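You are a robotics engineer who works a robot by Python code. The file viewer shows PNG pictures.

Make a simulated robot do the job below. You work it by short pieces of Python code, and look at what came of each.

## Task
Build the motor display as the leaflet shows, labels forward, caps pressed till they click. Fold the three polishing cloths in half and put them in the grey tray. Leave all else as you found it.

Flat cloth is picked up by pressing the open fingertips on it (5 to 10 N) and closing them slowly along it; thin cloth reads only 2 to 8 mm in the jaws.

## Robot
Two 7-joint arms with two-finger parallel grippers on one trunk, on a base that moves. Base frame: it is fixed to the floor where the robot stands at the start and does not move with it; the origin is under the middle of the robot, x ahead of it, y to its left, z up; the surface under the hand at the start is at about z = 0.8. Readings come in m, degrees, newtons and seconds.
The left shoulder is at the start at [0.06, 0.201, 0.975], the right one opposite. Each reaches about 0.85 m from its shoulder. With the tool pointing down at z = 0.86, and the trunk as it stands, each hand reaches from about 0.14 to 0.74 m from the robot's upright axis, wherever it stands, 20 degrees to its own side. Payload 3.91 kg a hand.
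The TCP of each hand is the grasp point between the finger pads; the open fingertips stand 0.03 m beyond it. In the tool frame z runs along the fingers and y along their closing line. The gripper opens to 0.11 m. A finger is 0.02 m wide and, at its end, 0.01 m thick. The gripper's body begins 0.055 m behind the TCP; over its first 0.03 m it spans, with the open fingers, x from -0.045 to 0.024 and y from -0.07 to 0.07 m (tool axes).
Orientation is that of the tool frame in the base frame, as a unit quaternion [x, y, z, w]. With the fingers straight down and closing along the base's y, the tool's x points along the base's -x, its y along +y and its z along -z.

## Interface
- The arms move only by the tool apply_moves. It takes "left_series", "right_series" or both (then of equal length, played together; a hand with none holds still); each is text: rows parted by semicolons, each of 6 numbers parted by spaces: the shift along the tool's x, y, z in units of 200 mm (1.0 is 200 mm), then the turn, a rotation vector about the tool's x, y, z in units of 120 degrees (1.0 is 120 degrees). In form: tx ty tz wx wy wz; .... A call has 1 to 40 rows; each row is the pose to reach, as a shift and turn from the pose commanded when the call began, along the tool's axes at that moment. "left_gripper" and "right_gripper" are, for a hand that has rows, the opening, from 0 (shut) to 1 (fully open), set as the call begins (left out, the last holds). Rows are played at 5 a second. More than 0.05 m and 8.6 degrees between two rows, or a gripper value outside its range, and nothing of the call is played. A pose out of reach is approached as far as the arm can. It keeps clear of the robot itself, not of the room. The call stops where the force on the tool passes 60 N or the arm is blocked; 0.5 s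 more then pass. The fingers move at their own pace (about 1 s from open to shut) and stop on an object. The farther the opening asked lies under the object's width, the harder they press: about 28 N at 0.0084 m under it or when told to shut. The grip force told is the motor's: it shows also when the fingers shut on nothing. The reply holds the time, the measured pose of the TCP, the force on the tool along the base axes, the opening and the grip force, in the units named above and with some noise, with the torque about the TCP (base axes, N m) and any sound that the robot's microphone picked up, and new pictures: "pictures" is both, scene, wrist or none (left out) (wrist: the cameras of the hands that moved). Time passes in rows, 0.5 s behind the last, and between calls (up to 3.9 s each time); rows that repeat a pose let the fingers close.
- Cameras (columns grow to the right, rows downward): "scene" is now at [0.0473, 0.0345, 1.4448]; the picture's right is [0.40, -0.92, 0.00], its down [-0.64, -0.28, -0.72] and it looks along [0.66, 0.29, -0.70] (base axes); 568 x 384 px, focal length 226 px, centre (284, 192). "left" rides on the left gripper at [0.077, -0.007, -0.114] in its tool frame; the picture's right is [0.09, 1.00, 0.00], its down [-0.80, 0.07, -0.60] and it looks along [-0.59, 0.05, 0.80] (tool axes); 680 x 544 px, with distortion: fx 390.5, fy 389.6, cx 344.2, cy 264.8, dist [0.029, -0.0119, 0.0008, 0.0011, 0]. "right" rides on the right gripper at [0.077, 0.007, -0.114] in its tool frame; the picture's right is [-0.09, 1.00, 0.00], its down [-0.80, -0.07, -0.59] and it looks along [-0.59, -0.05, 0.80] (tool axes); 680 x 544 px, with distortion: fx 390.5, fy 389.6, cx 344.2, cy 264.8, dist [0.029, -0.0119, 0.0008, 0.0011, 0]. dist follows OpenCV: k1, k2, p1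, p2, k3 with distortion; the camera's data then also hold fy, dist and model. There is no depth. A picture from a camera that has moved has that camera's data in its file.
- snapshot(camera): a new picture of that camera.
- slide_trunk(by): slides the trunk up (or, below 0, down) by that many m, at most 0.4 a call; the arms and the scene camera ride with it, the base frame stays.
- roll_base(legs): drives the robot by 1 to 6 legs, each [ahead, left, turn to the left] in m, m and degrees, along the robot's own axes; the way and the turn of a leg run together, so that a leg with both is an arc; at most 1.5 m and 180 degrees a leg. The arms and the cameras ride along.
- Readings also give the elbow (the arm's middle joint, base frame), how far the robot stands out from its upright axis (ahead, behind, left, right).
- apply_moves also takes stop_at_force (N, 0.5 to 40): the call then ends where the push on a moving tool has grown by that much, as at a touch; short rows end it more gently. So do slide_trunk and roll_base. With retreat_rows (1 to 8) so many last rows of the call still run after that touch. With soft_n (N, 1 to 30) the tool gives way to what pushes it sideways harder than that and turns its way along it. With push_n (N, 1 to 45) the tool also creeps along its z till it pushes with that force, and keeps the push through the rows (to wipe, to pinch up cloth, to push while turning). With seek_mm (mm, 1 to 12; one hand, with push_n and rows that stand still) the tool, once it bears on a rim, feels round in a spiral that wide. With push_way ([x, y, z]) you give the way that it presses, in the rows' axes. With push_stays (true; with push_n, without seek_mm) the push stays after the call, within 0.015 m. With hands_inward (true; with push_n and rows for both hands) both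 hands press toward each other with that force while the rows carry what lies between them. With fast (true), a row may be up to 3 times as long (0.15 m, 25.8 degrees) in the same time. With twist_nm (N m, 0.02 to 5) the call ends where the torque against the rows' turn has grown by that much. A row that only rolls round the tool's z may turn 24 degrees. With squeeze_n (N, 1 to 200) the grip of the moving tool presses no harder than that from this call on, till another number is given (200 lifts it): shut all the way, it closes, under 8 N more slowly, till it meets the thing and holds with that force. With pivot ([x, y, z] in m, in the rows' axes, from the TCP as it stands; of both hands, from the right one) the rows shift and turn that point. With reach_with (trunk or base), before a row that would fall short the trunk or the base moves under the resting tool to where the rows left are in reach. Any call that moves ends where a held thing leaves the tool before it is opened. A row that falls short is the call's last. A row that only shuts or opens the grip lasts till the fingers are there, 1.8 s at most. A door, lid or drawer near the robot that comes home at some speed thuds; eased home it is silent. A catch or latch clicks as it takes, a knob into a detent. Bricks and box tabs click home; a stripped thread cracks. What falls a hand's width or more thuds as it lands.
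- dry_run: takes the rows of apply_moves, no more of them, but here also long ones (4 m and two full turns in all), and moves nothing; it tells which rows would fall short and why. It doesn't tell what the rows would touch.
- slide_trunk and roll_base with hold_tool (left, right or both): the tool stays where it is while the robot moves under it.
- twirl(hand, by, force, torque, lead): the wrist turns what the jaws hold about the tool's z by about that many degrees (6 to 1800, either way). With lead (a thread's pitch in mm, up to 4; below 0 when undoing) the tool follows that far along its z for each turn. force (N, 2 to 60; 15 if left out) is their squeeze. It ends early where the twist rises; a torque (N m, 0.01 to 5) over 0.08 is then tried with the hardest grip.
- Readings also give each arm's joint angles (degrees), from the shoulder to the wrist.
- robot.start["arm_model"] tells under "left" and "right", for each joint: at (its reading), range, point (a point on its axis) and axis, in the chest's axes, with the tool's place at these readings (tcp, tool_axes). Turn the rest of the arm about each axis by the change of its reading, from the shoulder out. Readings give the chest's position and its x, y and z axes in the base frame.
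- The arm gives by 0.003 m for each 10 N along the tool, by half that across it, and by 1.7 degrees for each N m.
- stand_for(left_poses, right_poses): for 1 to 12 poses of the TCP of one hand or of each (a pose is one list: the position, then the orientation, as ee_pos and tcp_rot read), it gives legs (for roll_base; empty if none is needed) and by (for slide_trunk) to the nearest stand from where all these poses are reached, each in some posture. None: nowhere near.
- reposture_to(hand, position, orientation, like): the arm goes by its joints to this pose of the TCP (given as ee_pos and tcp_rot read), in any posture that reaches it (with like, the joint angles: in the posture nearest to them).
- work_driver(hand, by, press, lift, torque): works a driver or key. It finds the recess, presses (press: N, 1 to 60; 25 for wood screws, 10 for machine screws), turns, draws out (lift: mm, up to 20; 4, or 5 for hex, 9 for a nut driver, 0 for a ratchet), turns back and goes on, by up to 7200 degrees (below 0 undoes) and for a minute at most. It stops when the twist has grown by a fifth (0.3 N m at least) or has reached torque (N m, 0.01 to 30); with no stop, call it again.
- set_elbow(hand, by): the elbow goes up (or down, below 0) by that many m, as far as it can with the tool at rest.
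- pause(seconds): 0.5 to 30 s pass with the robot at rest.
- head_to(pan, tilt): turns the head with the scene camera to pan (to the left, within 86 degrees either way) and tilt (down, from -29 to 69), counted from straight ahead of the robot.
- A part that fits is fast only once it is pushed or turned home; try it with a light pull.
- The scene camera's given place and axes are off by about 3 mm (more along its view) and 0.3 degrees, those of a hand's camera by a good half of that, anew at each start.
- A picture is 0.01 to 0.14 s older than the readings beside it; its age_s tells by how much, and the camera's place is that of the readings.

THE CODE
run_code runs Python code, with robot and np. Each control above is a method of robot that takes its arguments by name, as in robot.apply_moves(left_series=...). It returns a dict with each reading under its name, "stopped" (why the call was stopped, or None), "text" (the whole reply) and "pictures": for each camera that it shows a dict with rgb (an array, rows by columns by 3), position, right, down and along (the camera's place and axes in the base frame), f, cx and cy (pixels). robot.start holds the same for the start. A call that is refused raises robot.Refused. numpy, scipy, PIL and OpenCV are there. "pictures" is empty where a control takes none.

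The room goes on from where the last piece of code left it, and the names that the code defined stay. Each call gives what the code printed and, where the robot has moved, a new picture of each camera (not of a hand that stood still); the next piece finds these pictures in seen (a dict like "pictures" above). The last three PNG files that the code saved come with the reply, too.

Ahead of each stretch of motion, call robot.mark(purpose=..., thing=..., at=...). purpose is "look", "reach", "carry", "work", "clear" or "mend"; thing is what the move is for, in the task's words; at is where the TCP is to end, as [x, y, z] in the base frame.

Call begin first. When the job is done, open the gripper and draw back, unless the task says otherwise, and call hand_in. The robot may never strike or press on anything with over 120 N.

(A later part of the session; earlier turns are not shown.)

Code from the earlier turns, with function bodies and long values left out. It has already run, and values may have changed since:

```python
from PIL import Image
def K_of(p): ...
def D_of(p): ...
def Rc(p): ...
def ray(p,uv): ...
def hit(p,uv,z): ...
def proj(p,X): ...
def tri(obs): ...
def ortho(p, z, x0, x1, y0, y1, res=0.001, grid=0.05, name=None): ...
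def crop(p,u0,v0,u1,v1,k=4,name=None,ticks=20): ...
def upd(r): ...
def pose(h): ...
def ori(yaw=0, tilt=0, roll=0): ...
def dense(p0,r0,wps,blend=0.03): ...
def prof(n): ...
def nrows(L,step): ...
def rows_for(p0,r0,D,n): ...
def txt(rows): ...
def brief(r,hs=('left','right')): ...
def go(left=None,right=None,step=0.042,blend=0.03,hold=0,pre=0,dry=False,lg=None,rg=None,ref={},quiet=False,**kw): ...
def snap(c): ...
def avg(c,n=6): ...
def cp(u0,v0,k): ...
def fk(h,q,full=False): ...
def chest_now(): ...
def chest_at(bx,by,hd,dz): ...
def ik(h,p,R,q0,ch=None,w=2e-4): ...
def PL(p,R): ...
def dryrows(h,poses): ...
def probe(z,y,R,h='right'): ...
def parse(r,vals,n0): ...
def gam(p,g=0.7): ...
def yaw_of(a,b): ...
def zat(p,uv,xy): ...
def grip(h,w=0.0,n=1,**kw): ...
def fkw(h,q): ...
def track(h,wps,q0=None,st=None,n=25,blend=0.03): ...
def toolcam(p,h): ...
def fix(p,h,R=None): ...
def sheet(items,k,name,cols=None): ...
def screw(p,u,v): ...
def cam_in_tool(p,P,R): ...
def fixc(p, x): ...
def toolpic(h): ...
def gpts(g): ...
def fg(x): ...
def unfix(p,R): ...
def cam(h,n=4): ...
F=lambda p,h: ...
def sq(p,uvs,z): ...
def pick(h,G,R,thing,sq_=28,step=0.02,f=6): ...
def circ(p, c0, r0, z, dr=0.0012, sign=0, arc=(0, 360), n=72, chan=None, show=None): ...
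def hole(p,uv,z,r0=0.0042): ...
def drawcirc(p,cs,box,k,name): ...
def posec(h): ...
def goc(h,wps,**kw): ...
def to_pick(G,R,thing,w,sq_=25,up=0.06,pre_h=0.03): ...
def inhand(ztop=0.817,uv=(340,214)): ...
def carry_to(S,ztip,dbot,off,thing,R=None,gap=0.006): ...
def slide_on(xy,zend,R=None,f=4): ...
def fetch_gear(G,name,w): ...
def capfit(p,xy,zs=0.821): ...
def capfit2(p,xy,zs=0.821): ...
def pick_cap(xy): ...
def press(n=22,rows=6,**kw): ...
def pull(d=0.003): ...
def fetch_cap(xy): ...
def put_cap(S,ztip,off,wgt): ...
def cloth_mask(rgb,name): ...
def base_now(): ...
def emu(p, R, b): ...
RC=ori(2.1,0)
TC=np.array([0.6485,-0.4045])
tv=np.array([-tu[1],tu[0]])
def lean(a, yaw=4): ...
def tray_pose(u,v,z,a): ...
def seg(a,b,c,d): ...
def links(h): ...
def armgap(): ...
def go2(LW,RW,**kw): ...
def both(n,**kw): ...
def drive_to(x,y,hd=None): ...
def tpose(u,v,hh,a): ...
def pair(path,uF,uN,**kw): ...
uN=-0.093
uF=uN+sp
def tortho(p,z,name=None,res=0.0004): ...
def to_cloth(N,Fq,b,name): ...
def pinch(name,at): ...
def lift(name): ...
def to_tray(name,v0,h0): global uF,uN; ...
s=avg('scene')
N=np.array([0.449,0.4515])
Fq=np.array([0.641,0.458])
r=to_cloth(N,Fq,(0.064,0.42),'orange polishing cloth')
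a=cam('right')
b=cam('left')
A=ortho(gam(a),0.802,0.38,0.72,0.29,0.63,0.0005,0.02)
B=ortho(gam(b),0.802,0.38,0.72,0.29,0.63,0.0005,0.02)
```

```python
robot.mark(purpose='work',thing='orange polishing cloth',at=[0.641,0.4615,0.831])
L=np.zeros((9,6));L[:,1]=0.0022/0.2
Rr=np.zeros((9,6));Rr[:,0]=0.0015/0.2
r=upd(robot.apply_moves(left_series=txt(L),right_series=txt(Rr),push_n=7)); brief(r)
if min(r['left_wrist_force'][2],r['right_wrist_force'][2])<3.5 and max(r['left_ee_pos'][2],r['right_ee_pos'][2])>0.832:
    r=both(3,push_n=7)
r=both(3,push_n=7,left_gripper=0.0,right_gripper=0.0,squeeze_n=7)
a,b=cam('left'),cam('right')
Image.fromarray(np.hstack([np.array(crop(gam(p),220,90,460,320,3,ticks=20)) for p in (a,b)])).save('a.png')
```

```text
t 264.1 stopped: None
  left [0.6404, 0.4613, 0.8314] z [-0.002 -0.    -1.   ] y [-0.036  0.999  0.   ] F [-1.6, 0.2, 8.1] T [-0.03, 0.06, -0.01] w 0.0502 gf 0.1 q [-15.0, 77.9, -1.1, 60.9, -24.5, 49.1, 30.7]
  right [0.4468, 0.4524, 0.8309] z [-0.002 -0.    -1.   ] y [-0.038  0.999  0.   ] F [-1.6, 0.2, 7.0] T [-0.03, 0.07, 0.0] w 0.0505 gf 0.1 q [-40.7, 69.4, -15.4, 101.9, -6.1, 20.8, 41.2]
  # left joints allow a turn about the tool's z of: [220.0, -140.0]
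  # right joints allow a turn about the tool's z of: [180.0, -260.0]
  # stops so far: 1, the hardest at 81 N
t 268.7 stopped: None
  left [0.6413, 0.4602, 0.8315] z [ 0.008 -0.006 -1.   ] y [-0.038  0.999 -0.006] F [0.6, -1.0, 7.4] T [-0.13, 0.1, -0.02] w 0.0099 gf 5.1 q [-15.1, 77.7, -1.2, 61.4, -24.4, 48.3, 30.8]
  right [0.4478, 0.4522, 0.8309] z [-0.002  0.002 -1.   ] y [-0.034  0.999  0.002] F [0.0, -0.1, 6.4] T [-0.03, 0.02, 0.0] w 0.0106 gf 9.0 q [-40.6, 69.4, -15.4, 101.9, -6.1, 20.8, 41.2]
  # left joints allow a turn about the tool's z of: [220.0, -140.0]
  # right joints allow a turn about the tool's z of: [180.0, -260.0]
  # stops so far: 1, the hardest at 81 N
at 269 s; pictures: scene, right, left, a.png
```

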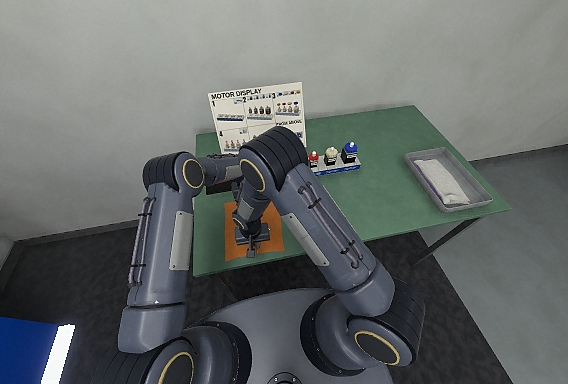

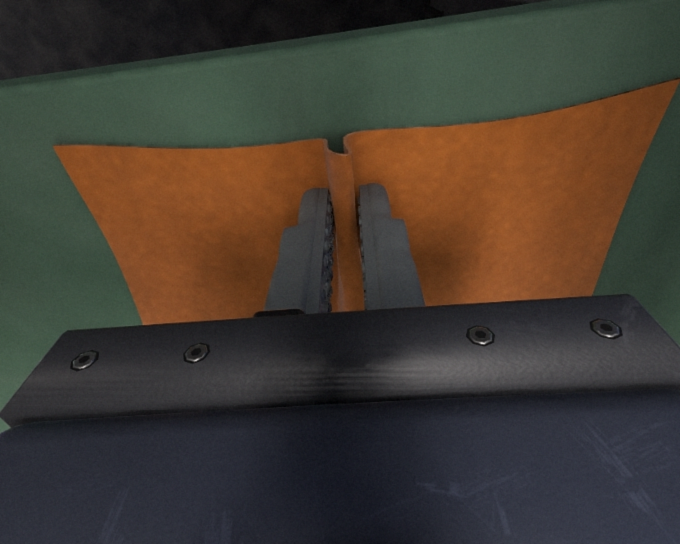

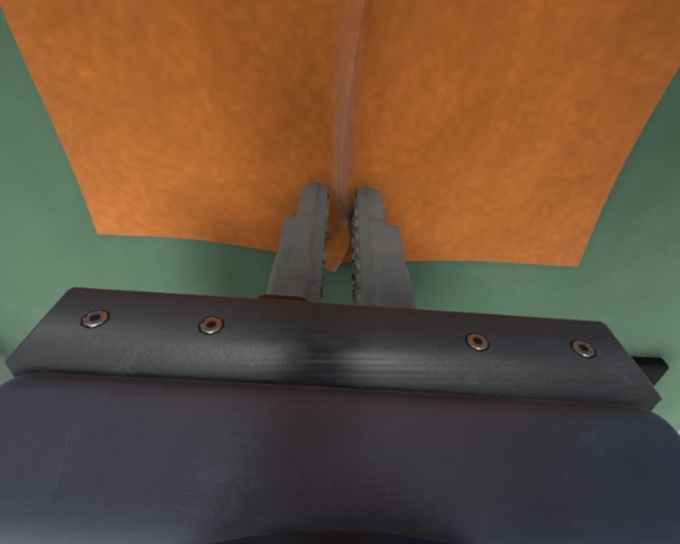

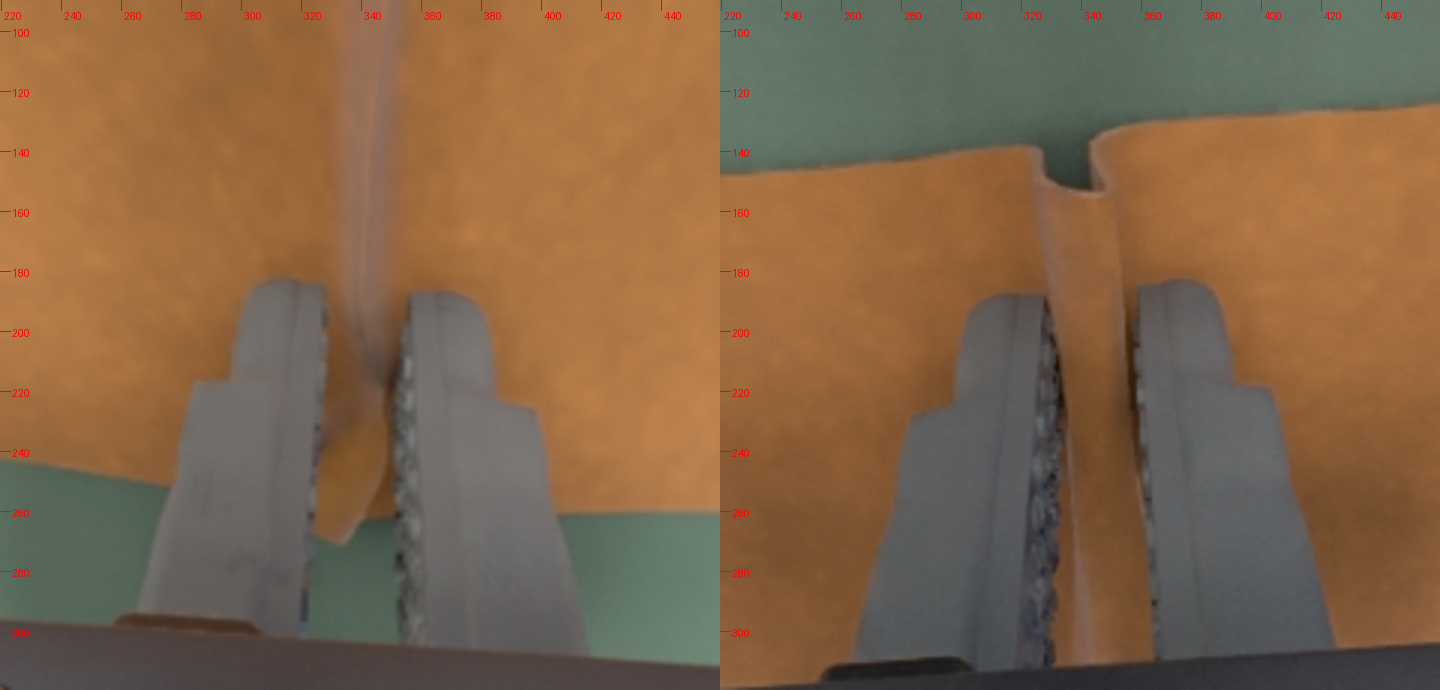

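```python
r=both(2,left_gripper=0.0,right_gripper=0.0,squeeze_n=22)
pl,rl=posec('left');pr,rr=posec('right')
sh=np.array([-0.058,-0.035,0])
l1=np.array([pl[0]-0.0015,pl[1],0.975]);r1=np.array([pr[0]+0.0015,pr[1],0.975])
LW=[(l1,RC),(l1+sh+[0,0,0.03],RC)];RW=[(r1,RC),(r1+sh+[0,0,0.03],RC)]
robot.mark(purpose='work',thing='orange polishing cloth',at=[float(x) for x in LW[-1][0]])
d=go2(LW,RW,dry=True,step=0.022); assert 'every row' in d['text']
r=go2(LW,RW,step=0.022); print(armgap())
a,b=cam('left'),cam('right')
Image.fromarray(np.hstack([gam(a)['rgb'],gam(b)['rgb']])).save('a.png')
```

```text
t 270.4 stopped: None
  left [0.641, 0.4606, 0.8314] z [ 0.006 -0.004 -1.   ] y [-0.036  0.999 -0.004] F [-0.3, -0.6, 6.9] T [-0.05, 0.08, -0.02] w 0.0023 gf 22.4 q [-15.1, 77.8, -1.2, 61.2, -24.5, 48.5, 30.7]
  right [0.4476, 0.4525, 0.8309] z [ 0.006  0.002 -1.   ] y [-0.036  0.999  0.002] F [0.7, 0.3, 6.5] T [0.0, 0.04, 0.0] w 0.0091 gf 18.9 q [-41.0, 69.4, -15.6, 102.1, -6.1, 20.4, 41.3]
  # left joints allow a turn about the tool's z of: [220.0, -140.0]
  # right joints allow a turn about the tool's z of: [180.0, -260.0]
  # stops so far: 1, the hardest at 81 N
12 rows; every row is in reach
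t 273.3 stopped: None
  left [0.5824, 0.4247, 1.0024] z [-0.006  0.006 -1.   ] y [-0.038  0.999  0.006] F [1.0, 0.7, 0.0] T [-0.1, 0.16, 0.0] w 0.0023 gf 22.1 q [-26.0, 55.2, 0.1, 76.5, -21.3, 59.5, 37.3]
  right [0.3913, 0.4167, 1.0024] z [-0.006 -0.    -1.   ] y [-0.032  0.999  0.   ] F [0.2, 0.0, 0.2] T [-0.02, -0.01, 0.02] w 0.0087 gf 20.3 q [-52.4, 37.6, -18.8, 118.0, -7.4, 38.4, 44.4]
  # left joints allow a turn about the tool's z of: [230.0, -160.0]
  # right joints allow a turn about the tool's z of: [190.0, -270.0]
  # stops so far: 1, the hardest at 81 N
[[0.329 0.212 0.218]
 [0.328 0.14  0.14 ]
 [0.425 0.191 0.191]]
at 274 s; pictures: scene, right, left, a.png
```

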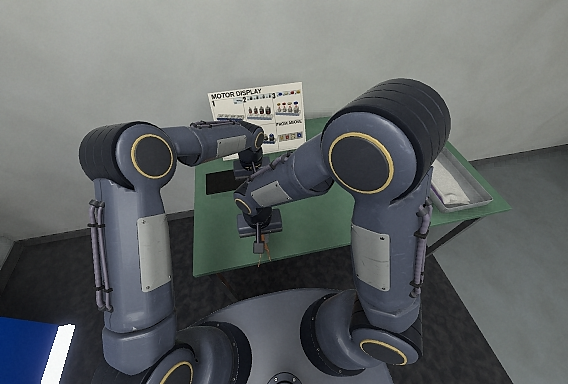

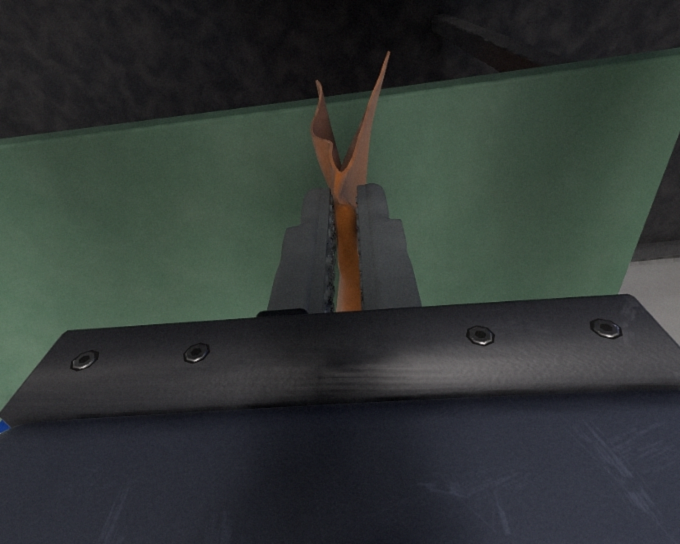

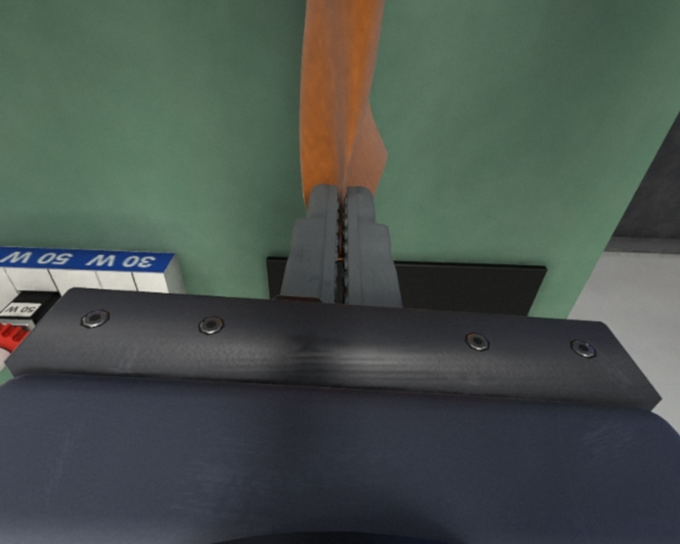

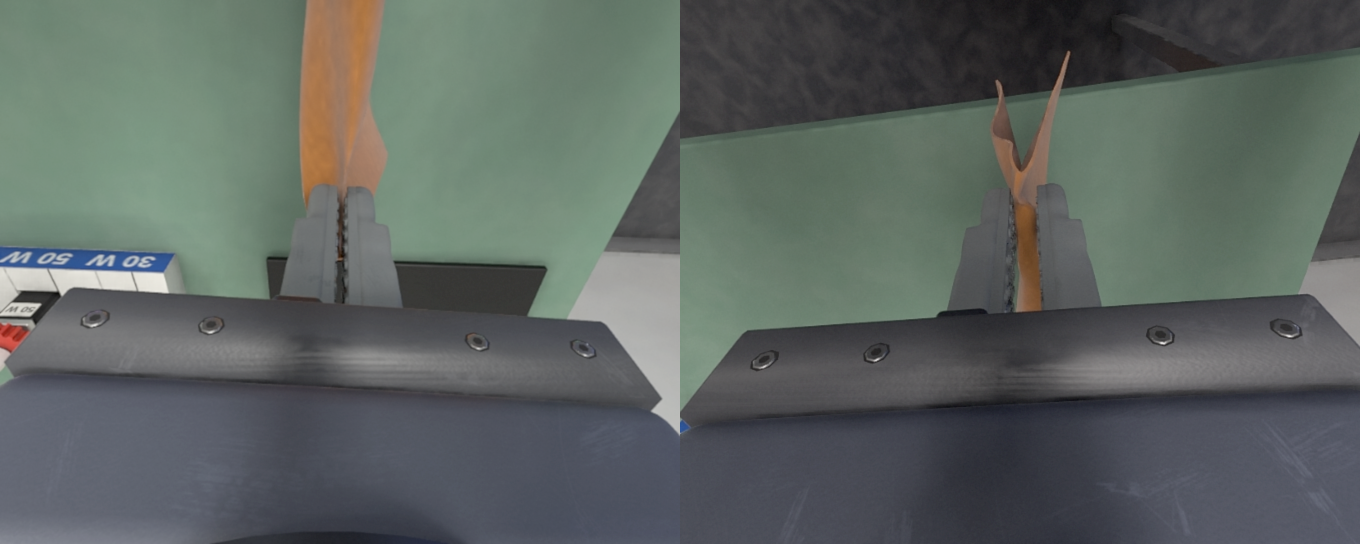

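```python
a=to_tray('orange polishing cloth',-0.062,0.134)
b=cam('left')
Image.fromarray(np.hstack([gam(a)['rgb'],gam(b)['rgb']])).save('b.png')
```

```text
t 277.9 stopped: None
  left [0.7431, -0.1851, 1.0021] z [-0.006  0.006 -1.   ] y [-0.05   0.999  0.006] F [0.5, 0.5, 0.1] T [-0.08, 0.09, 0.0] w 0.0023 gf 22.1 q [-26.0, 55.2, 0.1, 76.5, -21.3, 59.5, 37.3]
  right [0.5521, -0.1955, 1.0021] z [-0.002  0.004 -1.   ] y [-0.048  0.999  0.004] F [-0.1, -0.3, 0.0] T [0.02, -0.03, 0.0] w 0.0087 gf 20.3 q [-52.4, 37.5, -18.7, 118.2, -7.5, 38.0, 44.2]
  # stops so far: 1, the hardest at 81 N
[0.2245, -0.212, 4.4] [0.2259, -0.2116, 1.1455]
0.19114116576850043
13 rows; every row is in reach
t 283.6 stopped: None
  left [0.7492, -0.4523, 0.9672] z [ 0.016 -0.22  -0.975] y [-0.069  0.973 -0.221] F [0.9, -0.1, -0.4] T [0.03, 0.15, -0.04] w 0.0023 gf 22.5 q [-41.3, 85.7, 6.3, 33.9, -12.7, 65.8, 47.5]
  right [0.5586, -0.4669, 0.9665] z [ 0.016 -0.22  -0.975] y [-0.069  0.973 -0.221] F [0.1, -0.5, 0.3] T [0.04, -0.01, 0.01] w 0.0084 gf 19.8 q [-30.9, 27.2, -41.6, 133.8, -36.9, 25.6, 27.2]
  # left joints allow a turn about the tool's z of: [230.0, -130.0]
  # right joints allow a turn about the tool's z of: [230.0, -220.0]
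  # stops so far: 1, the hardest at 81 N
[[0.291 0.236 0.247]
 [0.289 0.152 0.152]
 [0.4   0.191 0.191]]
at 284 s; pictures: scene, right, left, a.png, b.png
```

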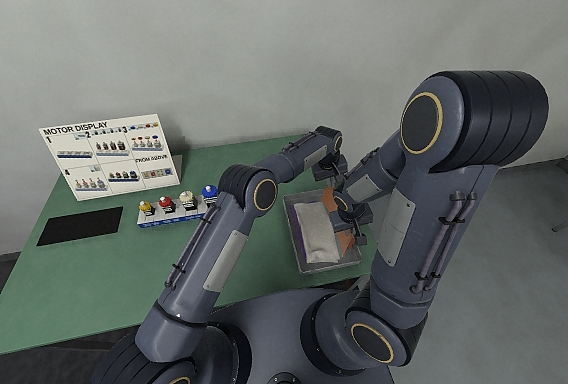

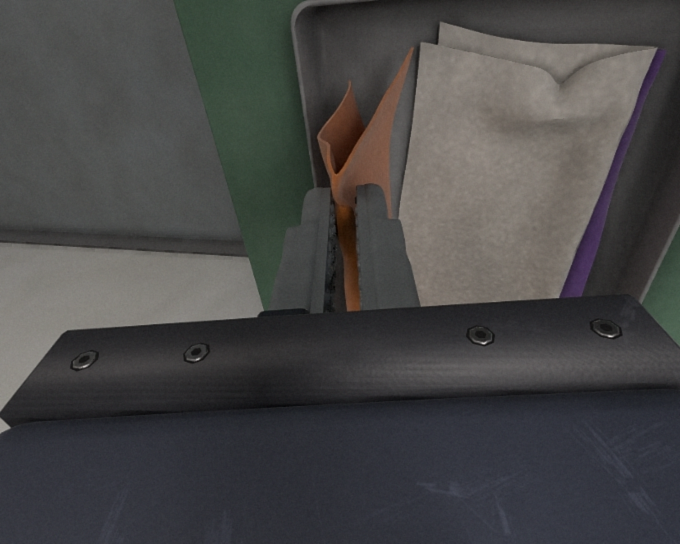

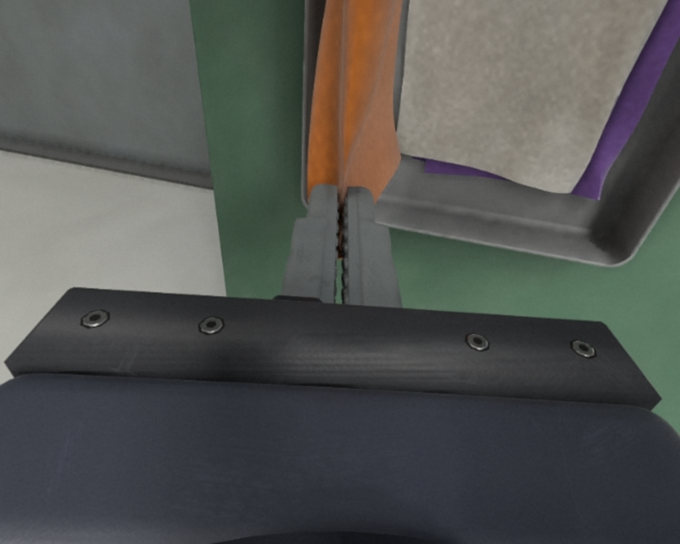

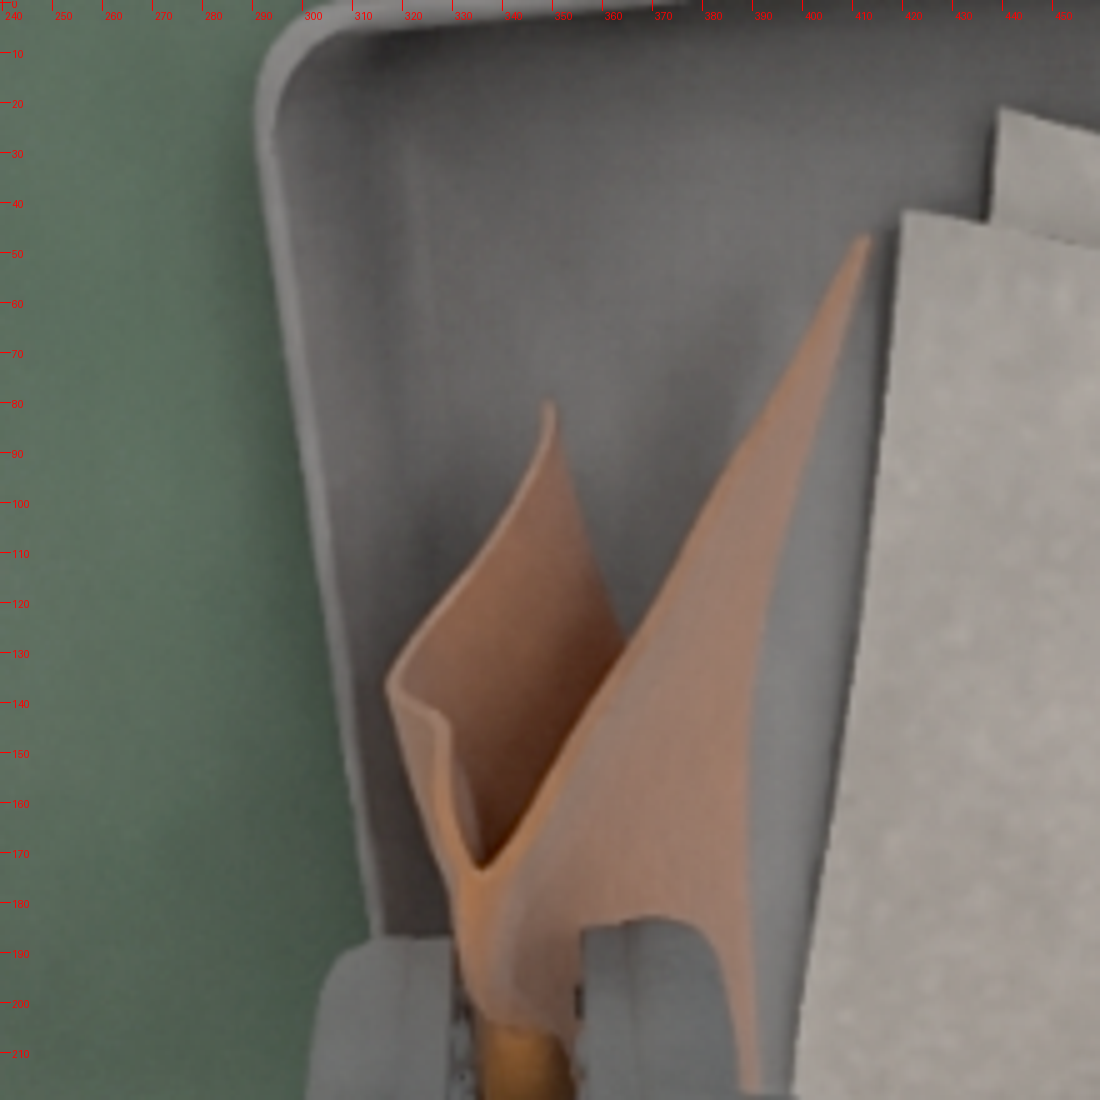

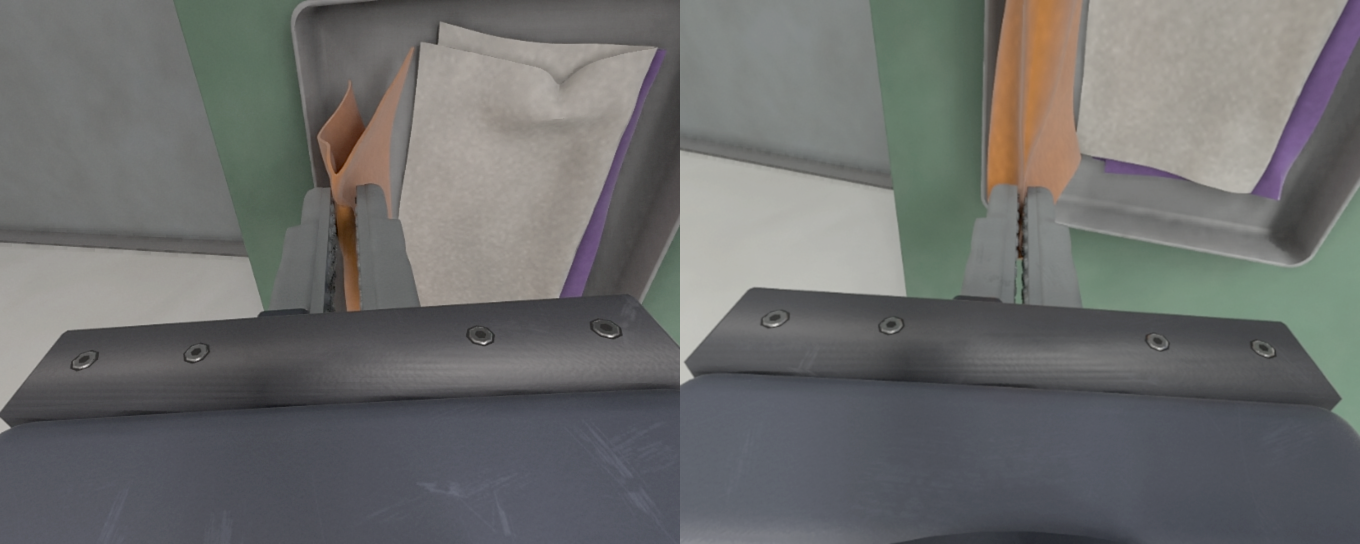

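```python
lay=[(-0.055,0.111,15),(-0.031,0.097,20),(-0.008,0.075,26),(0.020,0.053,32),(0.048,0.034,36)]
robot.mark(purpose='carry',thing='orange polishing cloth',at=[float(x) for x in tpose(uF,*lay[-1])[0]])
d=pair(lay,uF,uN,step=0.014,blend=0.010,dry=True)
assert 'every row' in d['text']
r=pair(lay,uF,uN,step=0.014,blend=0.010); print(armgap())
a=cam('right');b=cam('left')
Image.fromarray(np.hstack([np.array(tortho(gam(a),0.812)),np.array(tortho(gam(b),0.812))])).save('a.png')
crop(gam(a),200,30,480,240,4,'b.png',10)
```

```text
14 rows; every row is in reach
t 287.9 stopped: None
  left [0.7407, -0.3321, 0.8623] z [ 0.037 -0.587 -0.809] y [-0.055  0.807 -0.588] F [0.8, 0.3, -0.5] T [-0.07, 0.21, -0.15] w 0.0023 gf 21.8 q [-10.3, 78.6, 20.2, 73.8, -10.0, 25.0, 22.4]
  right [0.5504, -0.3453, 0.862] z [ 0.039 -0.585 -0.81 ] y [-0.057  0.808 -0.586] F [1.0, -0.9, 0.8] T [0.13, 0.02, 0.01] w 0.0027 gf 28.1 q [-56.0, 73.8, -33.4, 120.3, -23.9, 28.4, 59.9]
  # left joints allow a turn about the tool's z of: [230.0, -190.0]
  # right joints allow a turn about the tool's z of: [140.0, -270.0]
  # stops so far: 1, the hardest at 81 N
[[0.207 0.182 0.28 ]
 [0.23  0.174 0.176]
 [0.398 0.191 0.191]]
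at 288 s; pictures: scene, right, left, a.png, b.png
```

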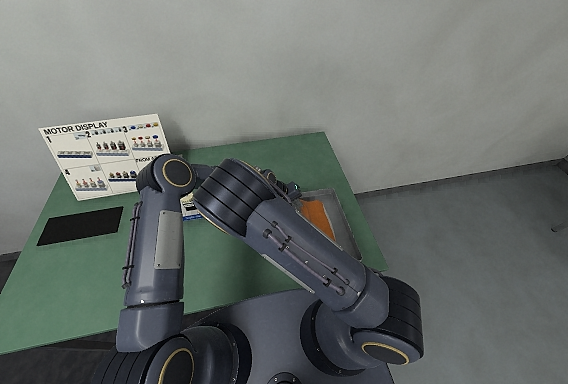

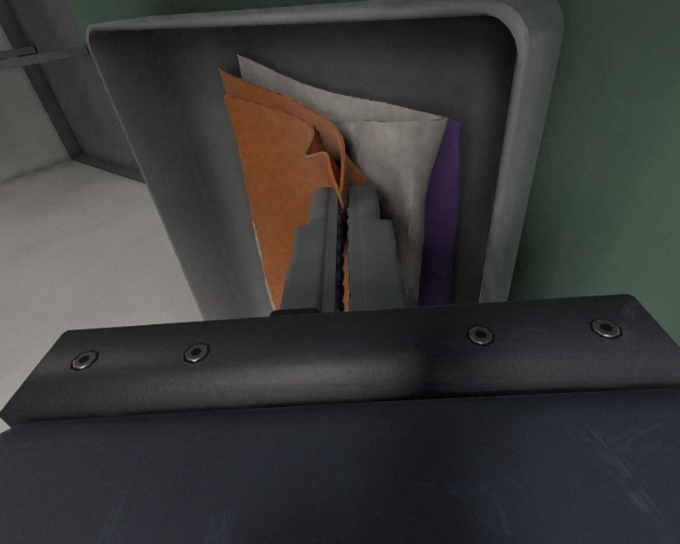

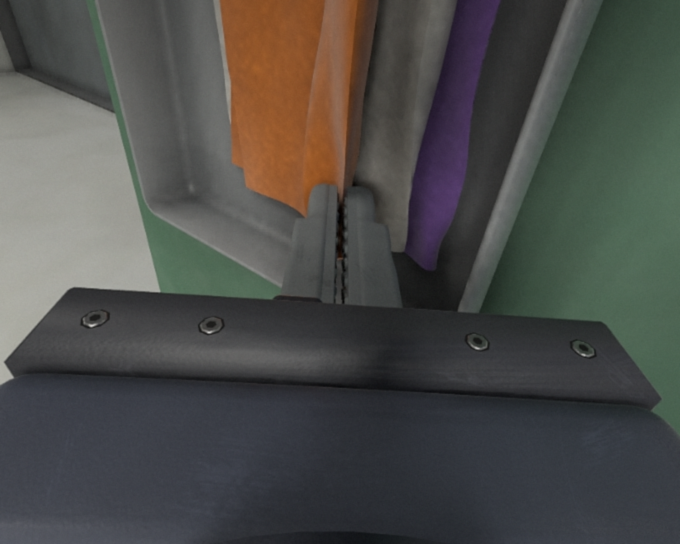

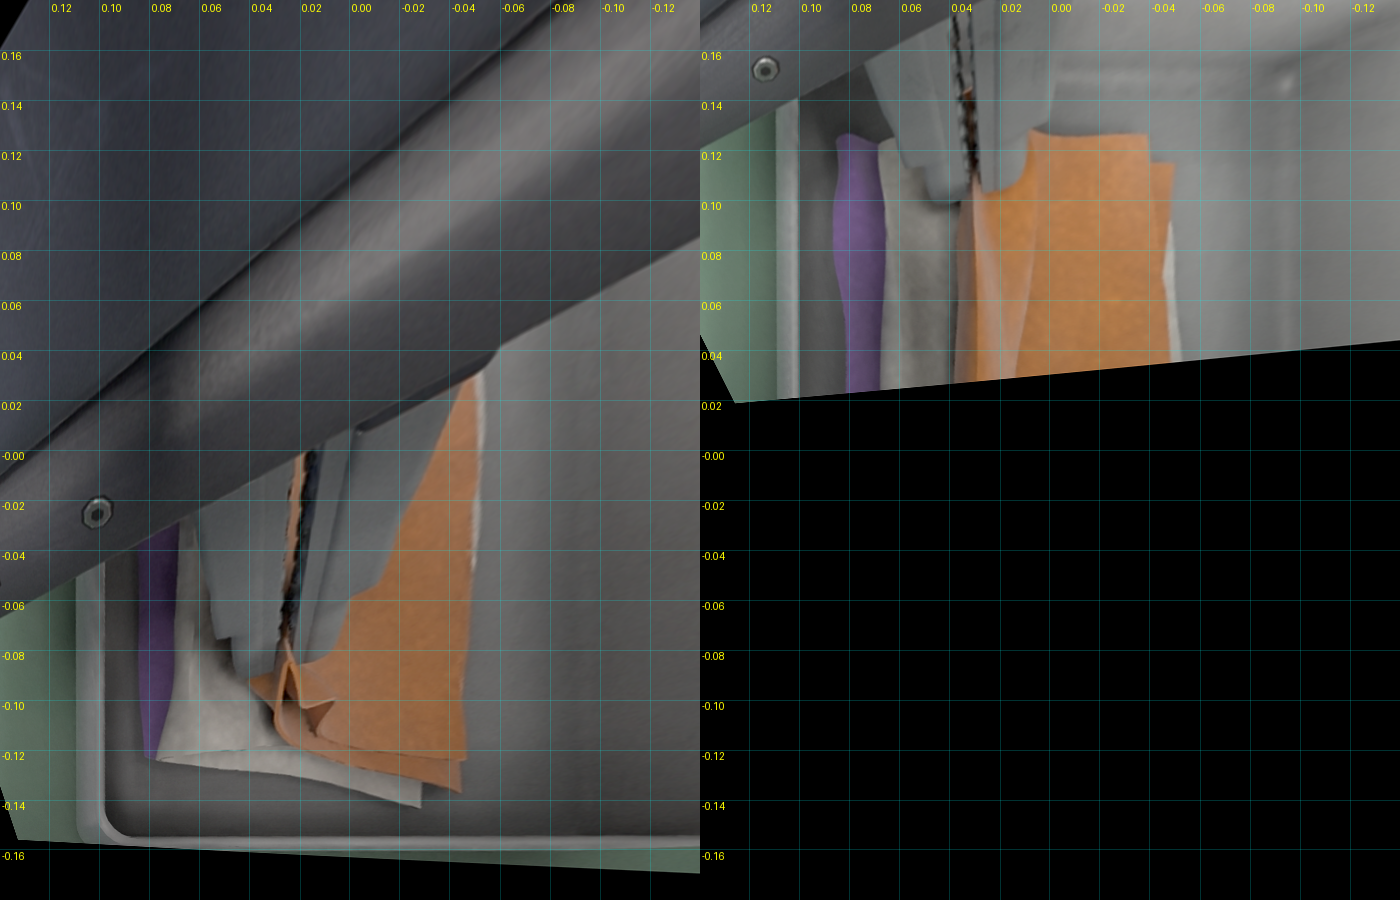

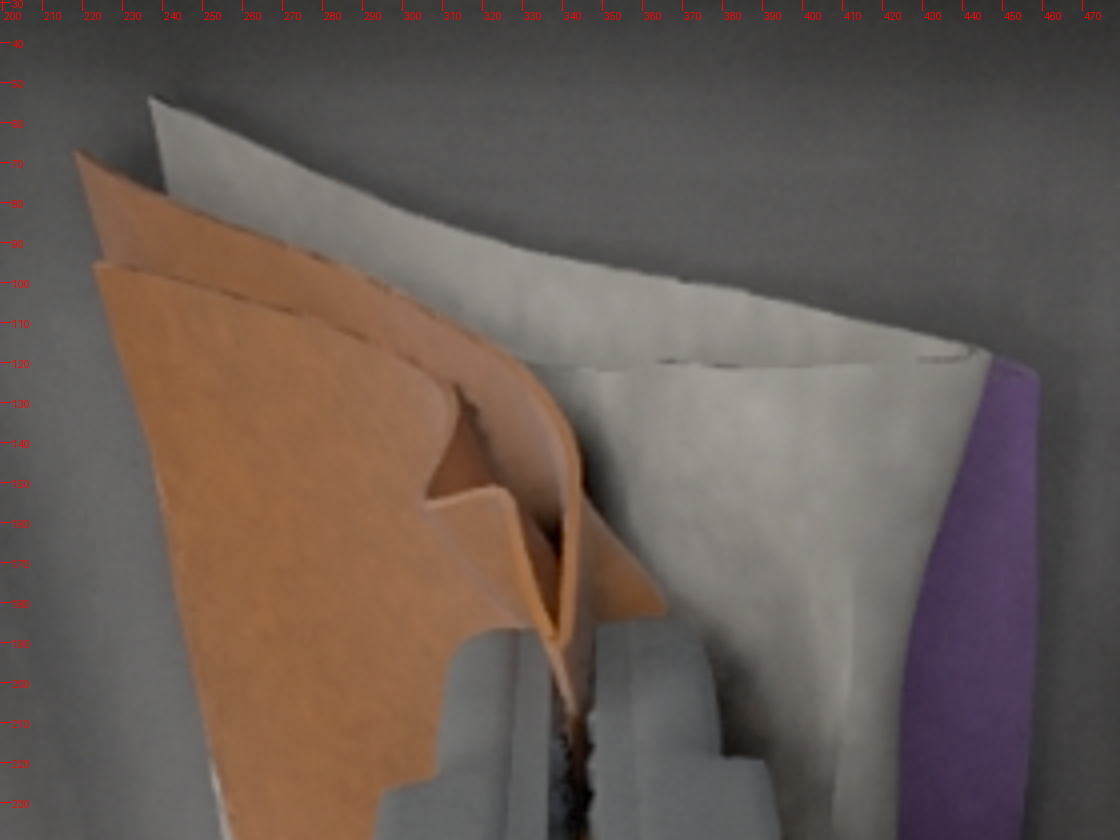

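```python
crop(gam(b),200,0,480,290,4,'a.png',10)
# rim clearance of the finger's outer side for a few end poses
for v,h in [(0.058,0.027),(0.048,0.034),(0.060,0.033)]:
    p,R=tpose(uN,v,h,36)
    out=[]
    for zz,yy in [(0.03,0.011),(0.0,0.02),(-0.03,0.026),(-0.055,0.07),(-0.085,0.07)]:
        q=p+R.apply([0,yy,zz]); out.append((round(float((q[:2]-TC)@tv),3),round(float(q[2]),3)))
    print(v,h,out)
```

```text
0.058 0.027 [(0.067, 0.825), (0.092, 0.844), (0.114, 0.864), (0.165, 0.859), (0.182, 0.883)]
0.048 0.034 [(0.057, 0.832), (0.082, 0.851), (0.104, 0.871), (0.155, 0.866), (0.172, 0.89)]
0.06 0.033 [(0.069, 0.831), (0.094, 0.85), (0.116, 0.87), (0.167, 0.865), (0.184, 0.889)]
at 288 s; pictures: a.png
```

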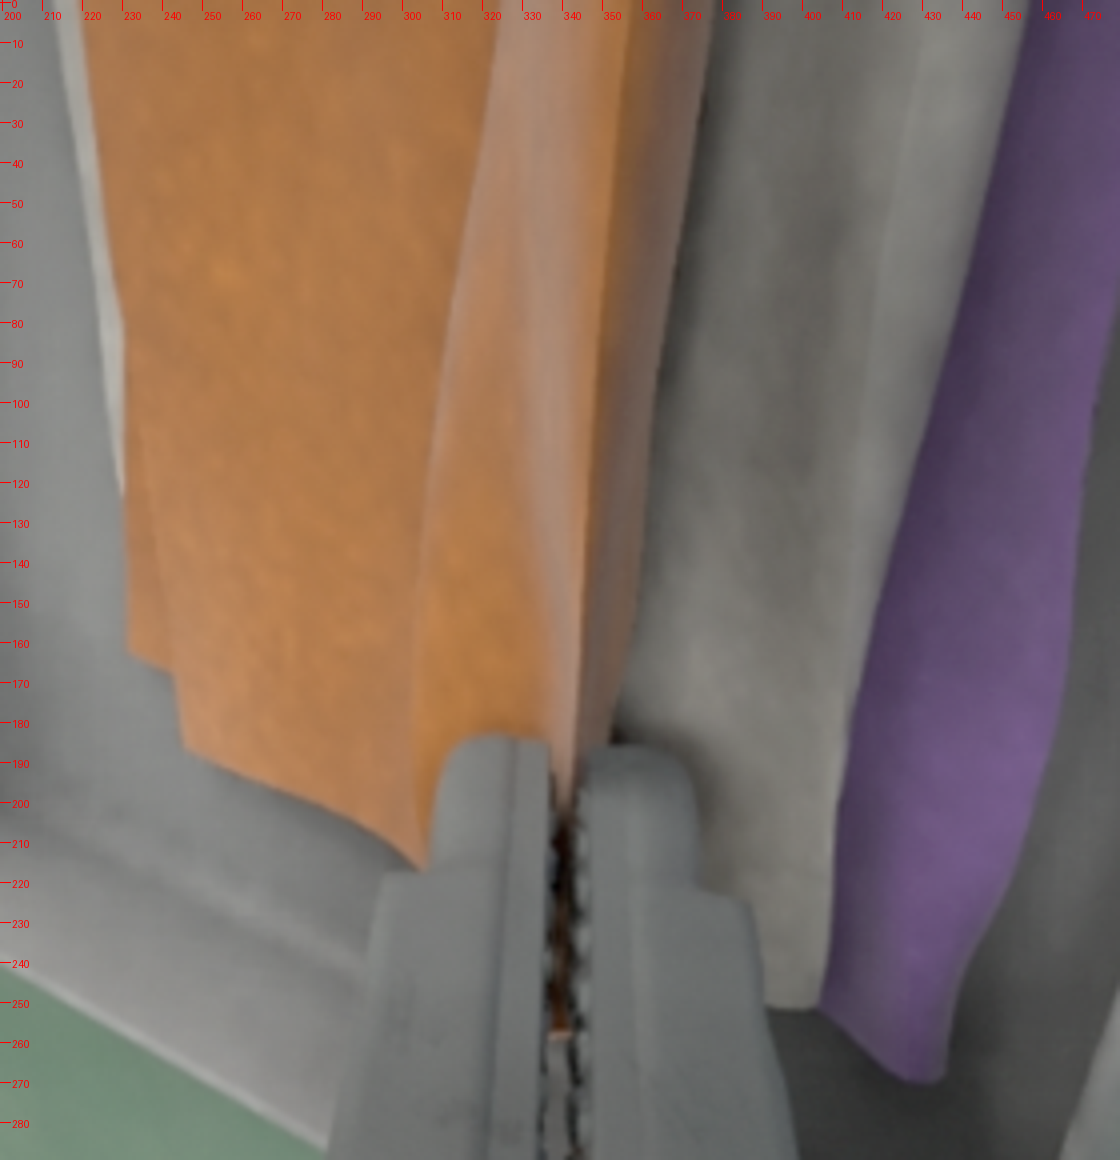

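```python
robot.mark(purpose='carry',thing='orange polishing cloth',at=[float(x) for x in tpose(uF,0.061,0.033,36)[0]])
r=pair([(0.061,0.033,36)],uF,uN,step=0.007,blend=0.005)
a=cam('right');b=cam('left')
Image.fromarray(np.hstack([np.array(tortho(gam(a),0.812)),np.array(tortho(gam(b),0.812))])).save('a.png')
Image.fromarray(np.hstack([np.array(crop(gam(p),200,20,460,280,3,ticks=20)) for p in (a,b)])).save('b.png')
```

```text
t 288.7 stopped: None
  left [0.7396, -0.3193, 0.8612] z [ 0.046 -0.587 -0.809] y [-0.059  0.806 -0.588] F [1.0, 0.1, -0.4] T [-0.03, 0.24, -0.16] w 0.0023 gf 22.6 q [-8.8, 77.6, 20.1, 76.0, -10.2, 23.7, 21.7]
  right [0.5494, -0.3321, 0.8605] z [ 0.044 -0.586 -0.809] y [-0.053  0.807 -0.588] F [1.1, -0.9, 0.6] T [0.13, 0.01, 0.01] w 0.0027 gf 28.2 q [-57.3, 74.3, -32.3, 118.9, -22.8, 29.9, 60.9]
  # left joints allow a turn about the tool's z of: [230.0, -190.0]
  # right joints allow a turn about the tool's z of: [130.0, -270.0]
  # stops so far: 1, the hardest at 81 N
at 289 s; pictures: scene, right, left, a.png, b.png
```

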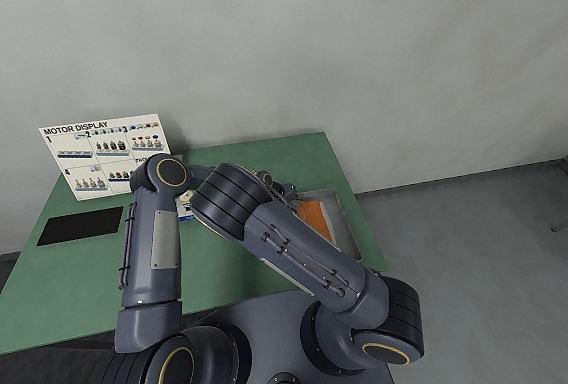

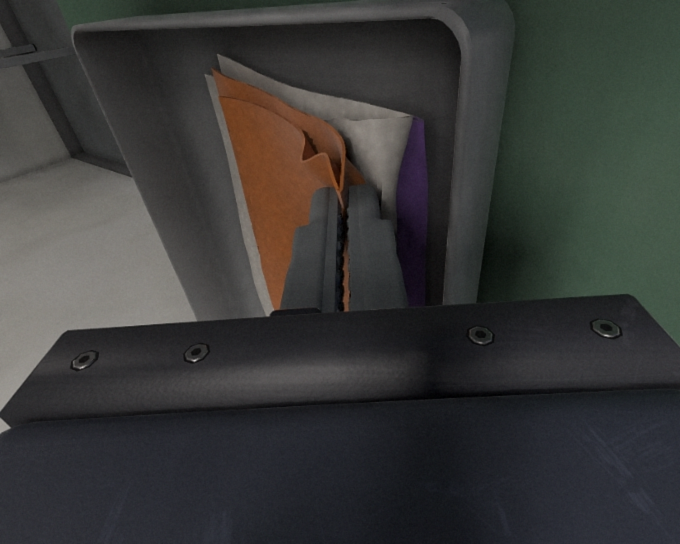

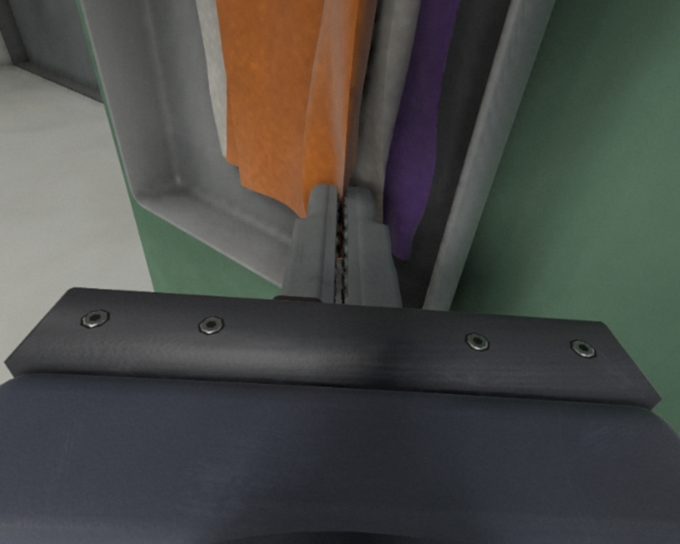

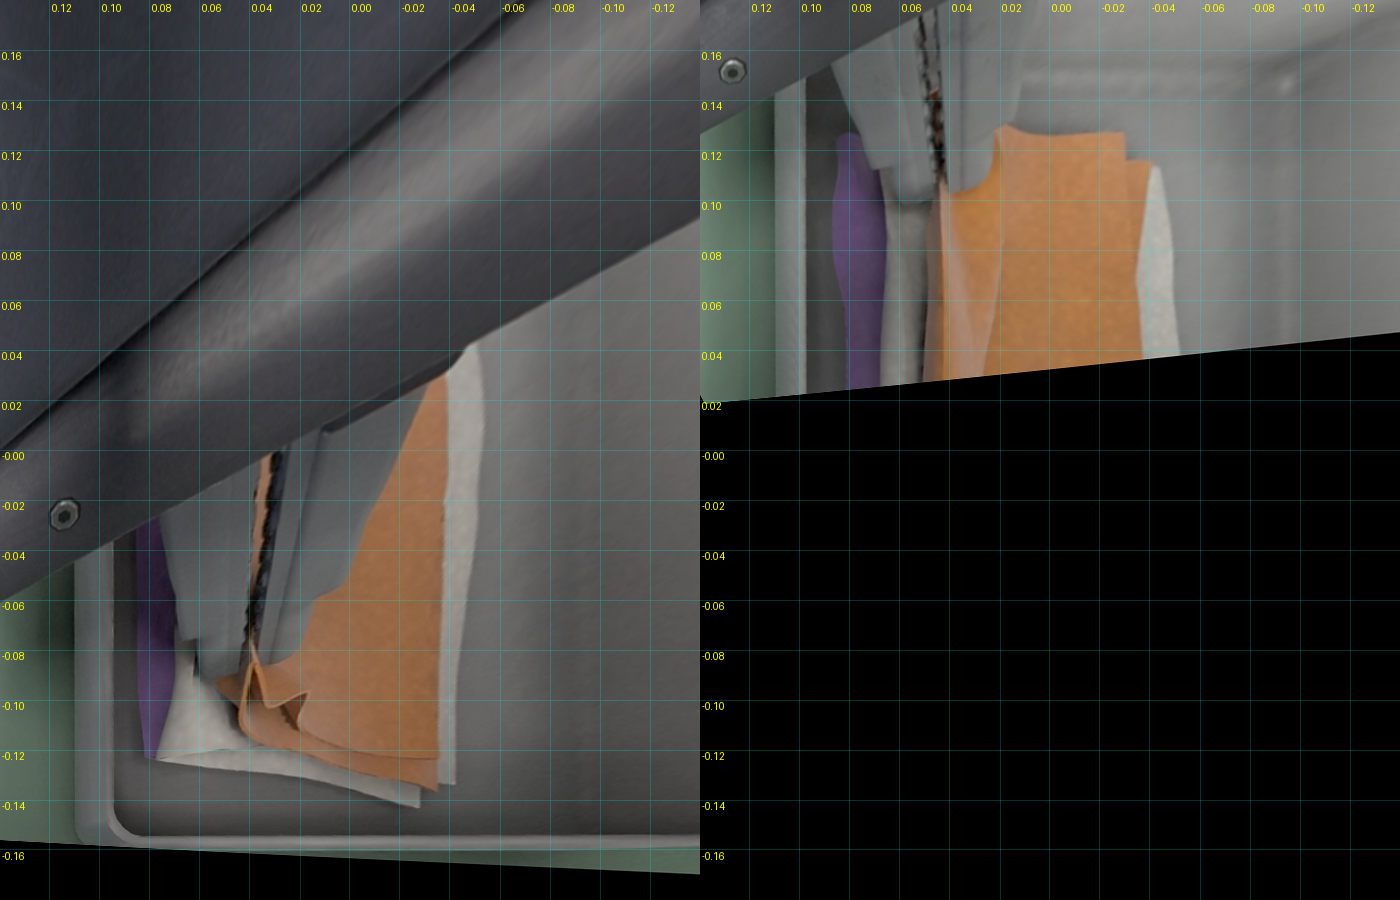

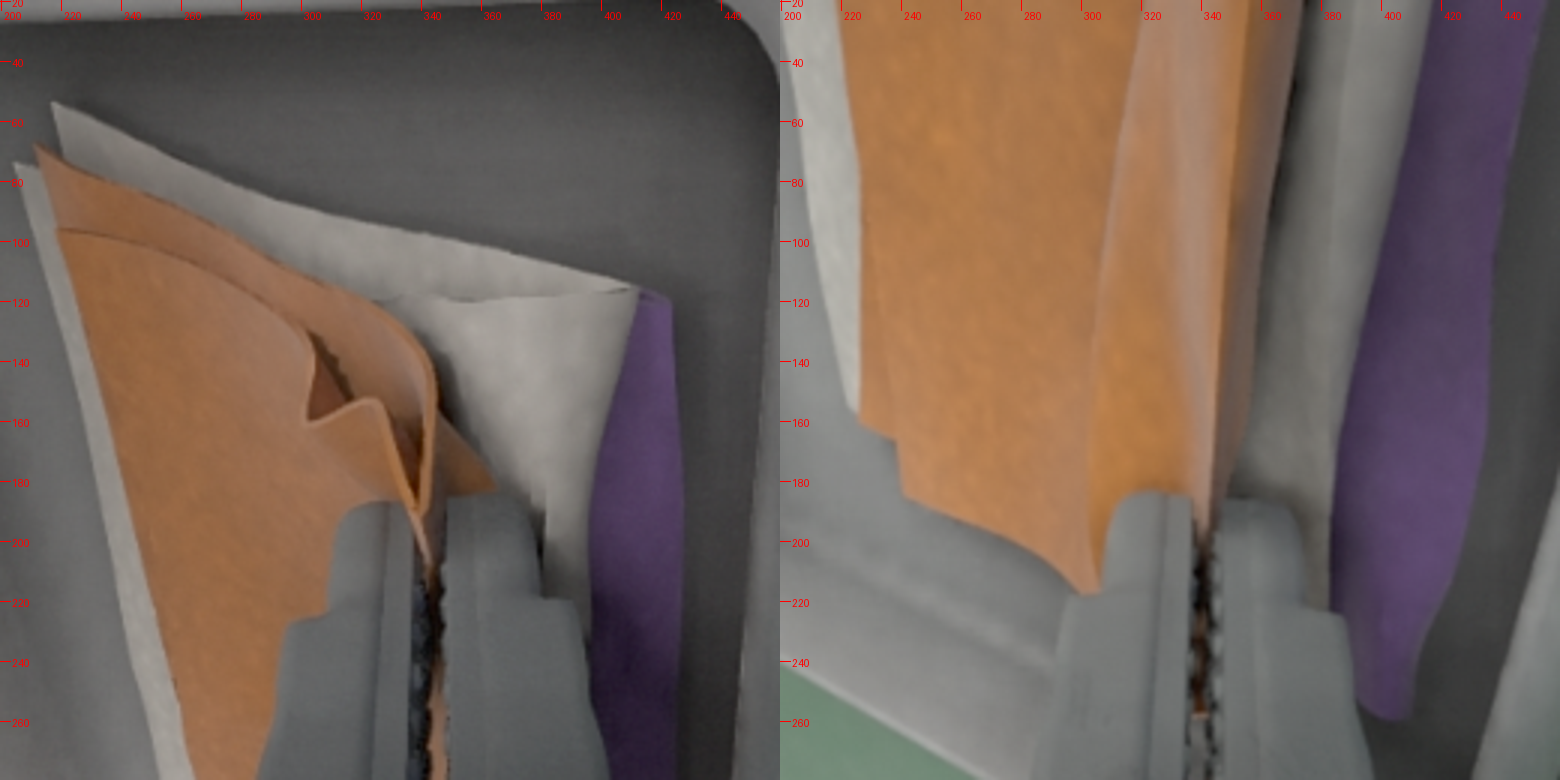

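```python
out=[(0.061+0.024,0.033+0.033,36),(0.108,0.12,20),(0.12,0.16,8)]
robot.mark(purpose='clear',thing='orange polishing cloth',at=[float(x) for x in tpose(uF,*out[-1])[0]])
d=pair(out,uF,uN,step=0.025,blend=0.012,dry=True)
assert 'every row' in d['text']
r=pair(out,uF,uN,step=0.025,blend=0.012,lg=0.02,rg=0.021,pre=3); print(armgap())
a=cam('right');b=cam('left')
Image.fromarray(np.hstack([np.array(tortho(gam(a),0.814)),np.array(tortho(gam(b),0.814))])).save('a.png')
```

```text
10 rows; every row is in reach
t 292.2 stopped: None
  left [0.7388, -0.2737, 0.9939] z [ 0.003 -0.138 -0.99 ] y [-0.066  0.988 -0.138] F [0.7, 0.4, -0.2] T [-0.07, 0.09, -0.02] w 0.0201 gf 0.0 q [-28.9, 60.9, 4.7, 71.4, -17.4, 55.8, 41.9]
  right [0.5453, -0.2885, 0.9922] z [ 0.011 -0.139 -0.99 ] y [-0.073  0.987 -0.14 ] F [0.0, -0.4, 0.1] T [0.04, 0.0, -0.01] w 0.0217 gf 0.1 q [-51.4, 33.2, -26.7, 127.6, -18.1, 36.6, 42.8]
  # left joints allow a turn about the tool's z of: [240.0, -160.0]
  # right joints allow a turn about the tool's z of: [200.0, -250.0]
  # stops so far: 1, the hardest at 81 N
[[0.338 0.236 0.244]
 [0.335 0.156 0.156]
 [0.416 0.196 0.195]]
at 292 s; pictures: scene, right, left, a.png
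```

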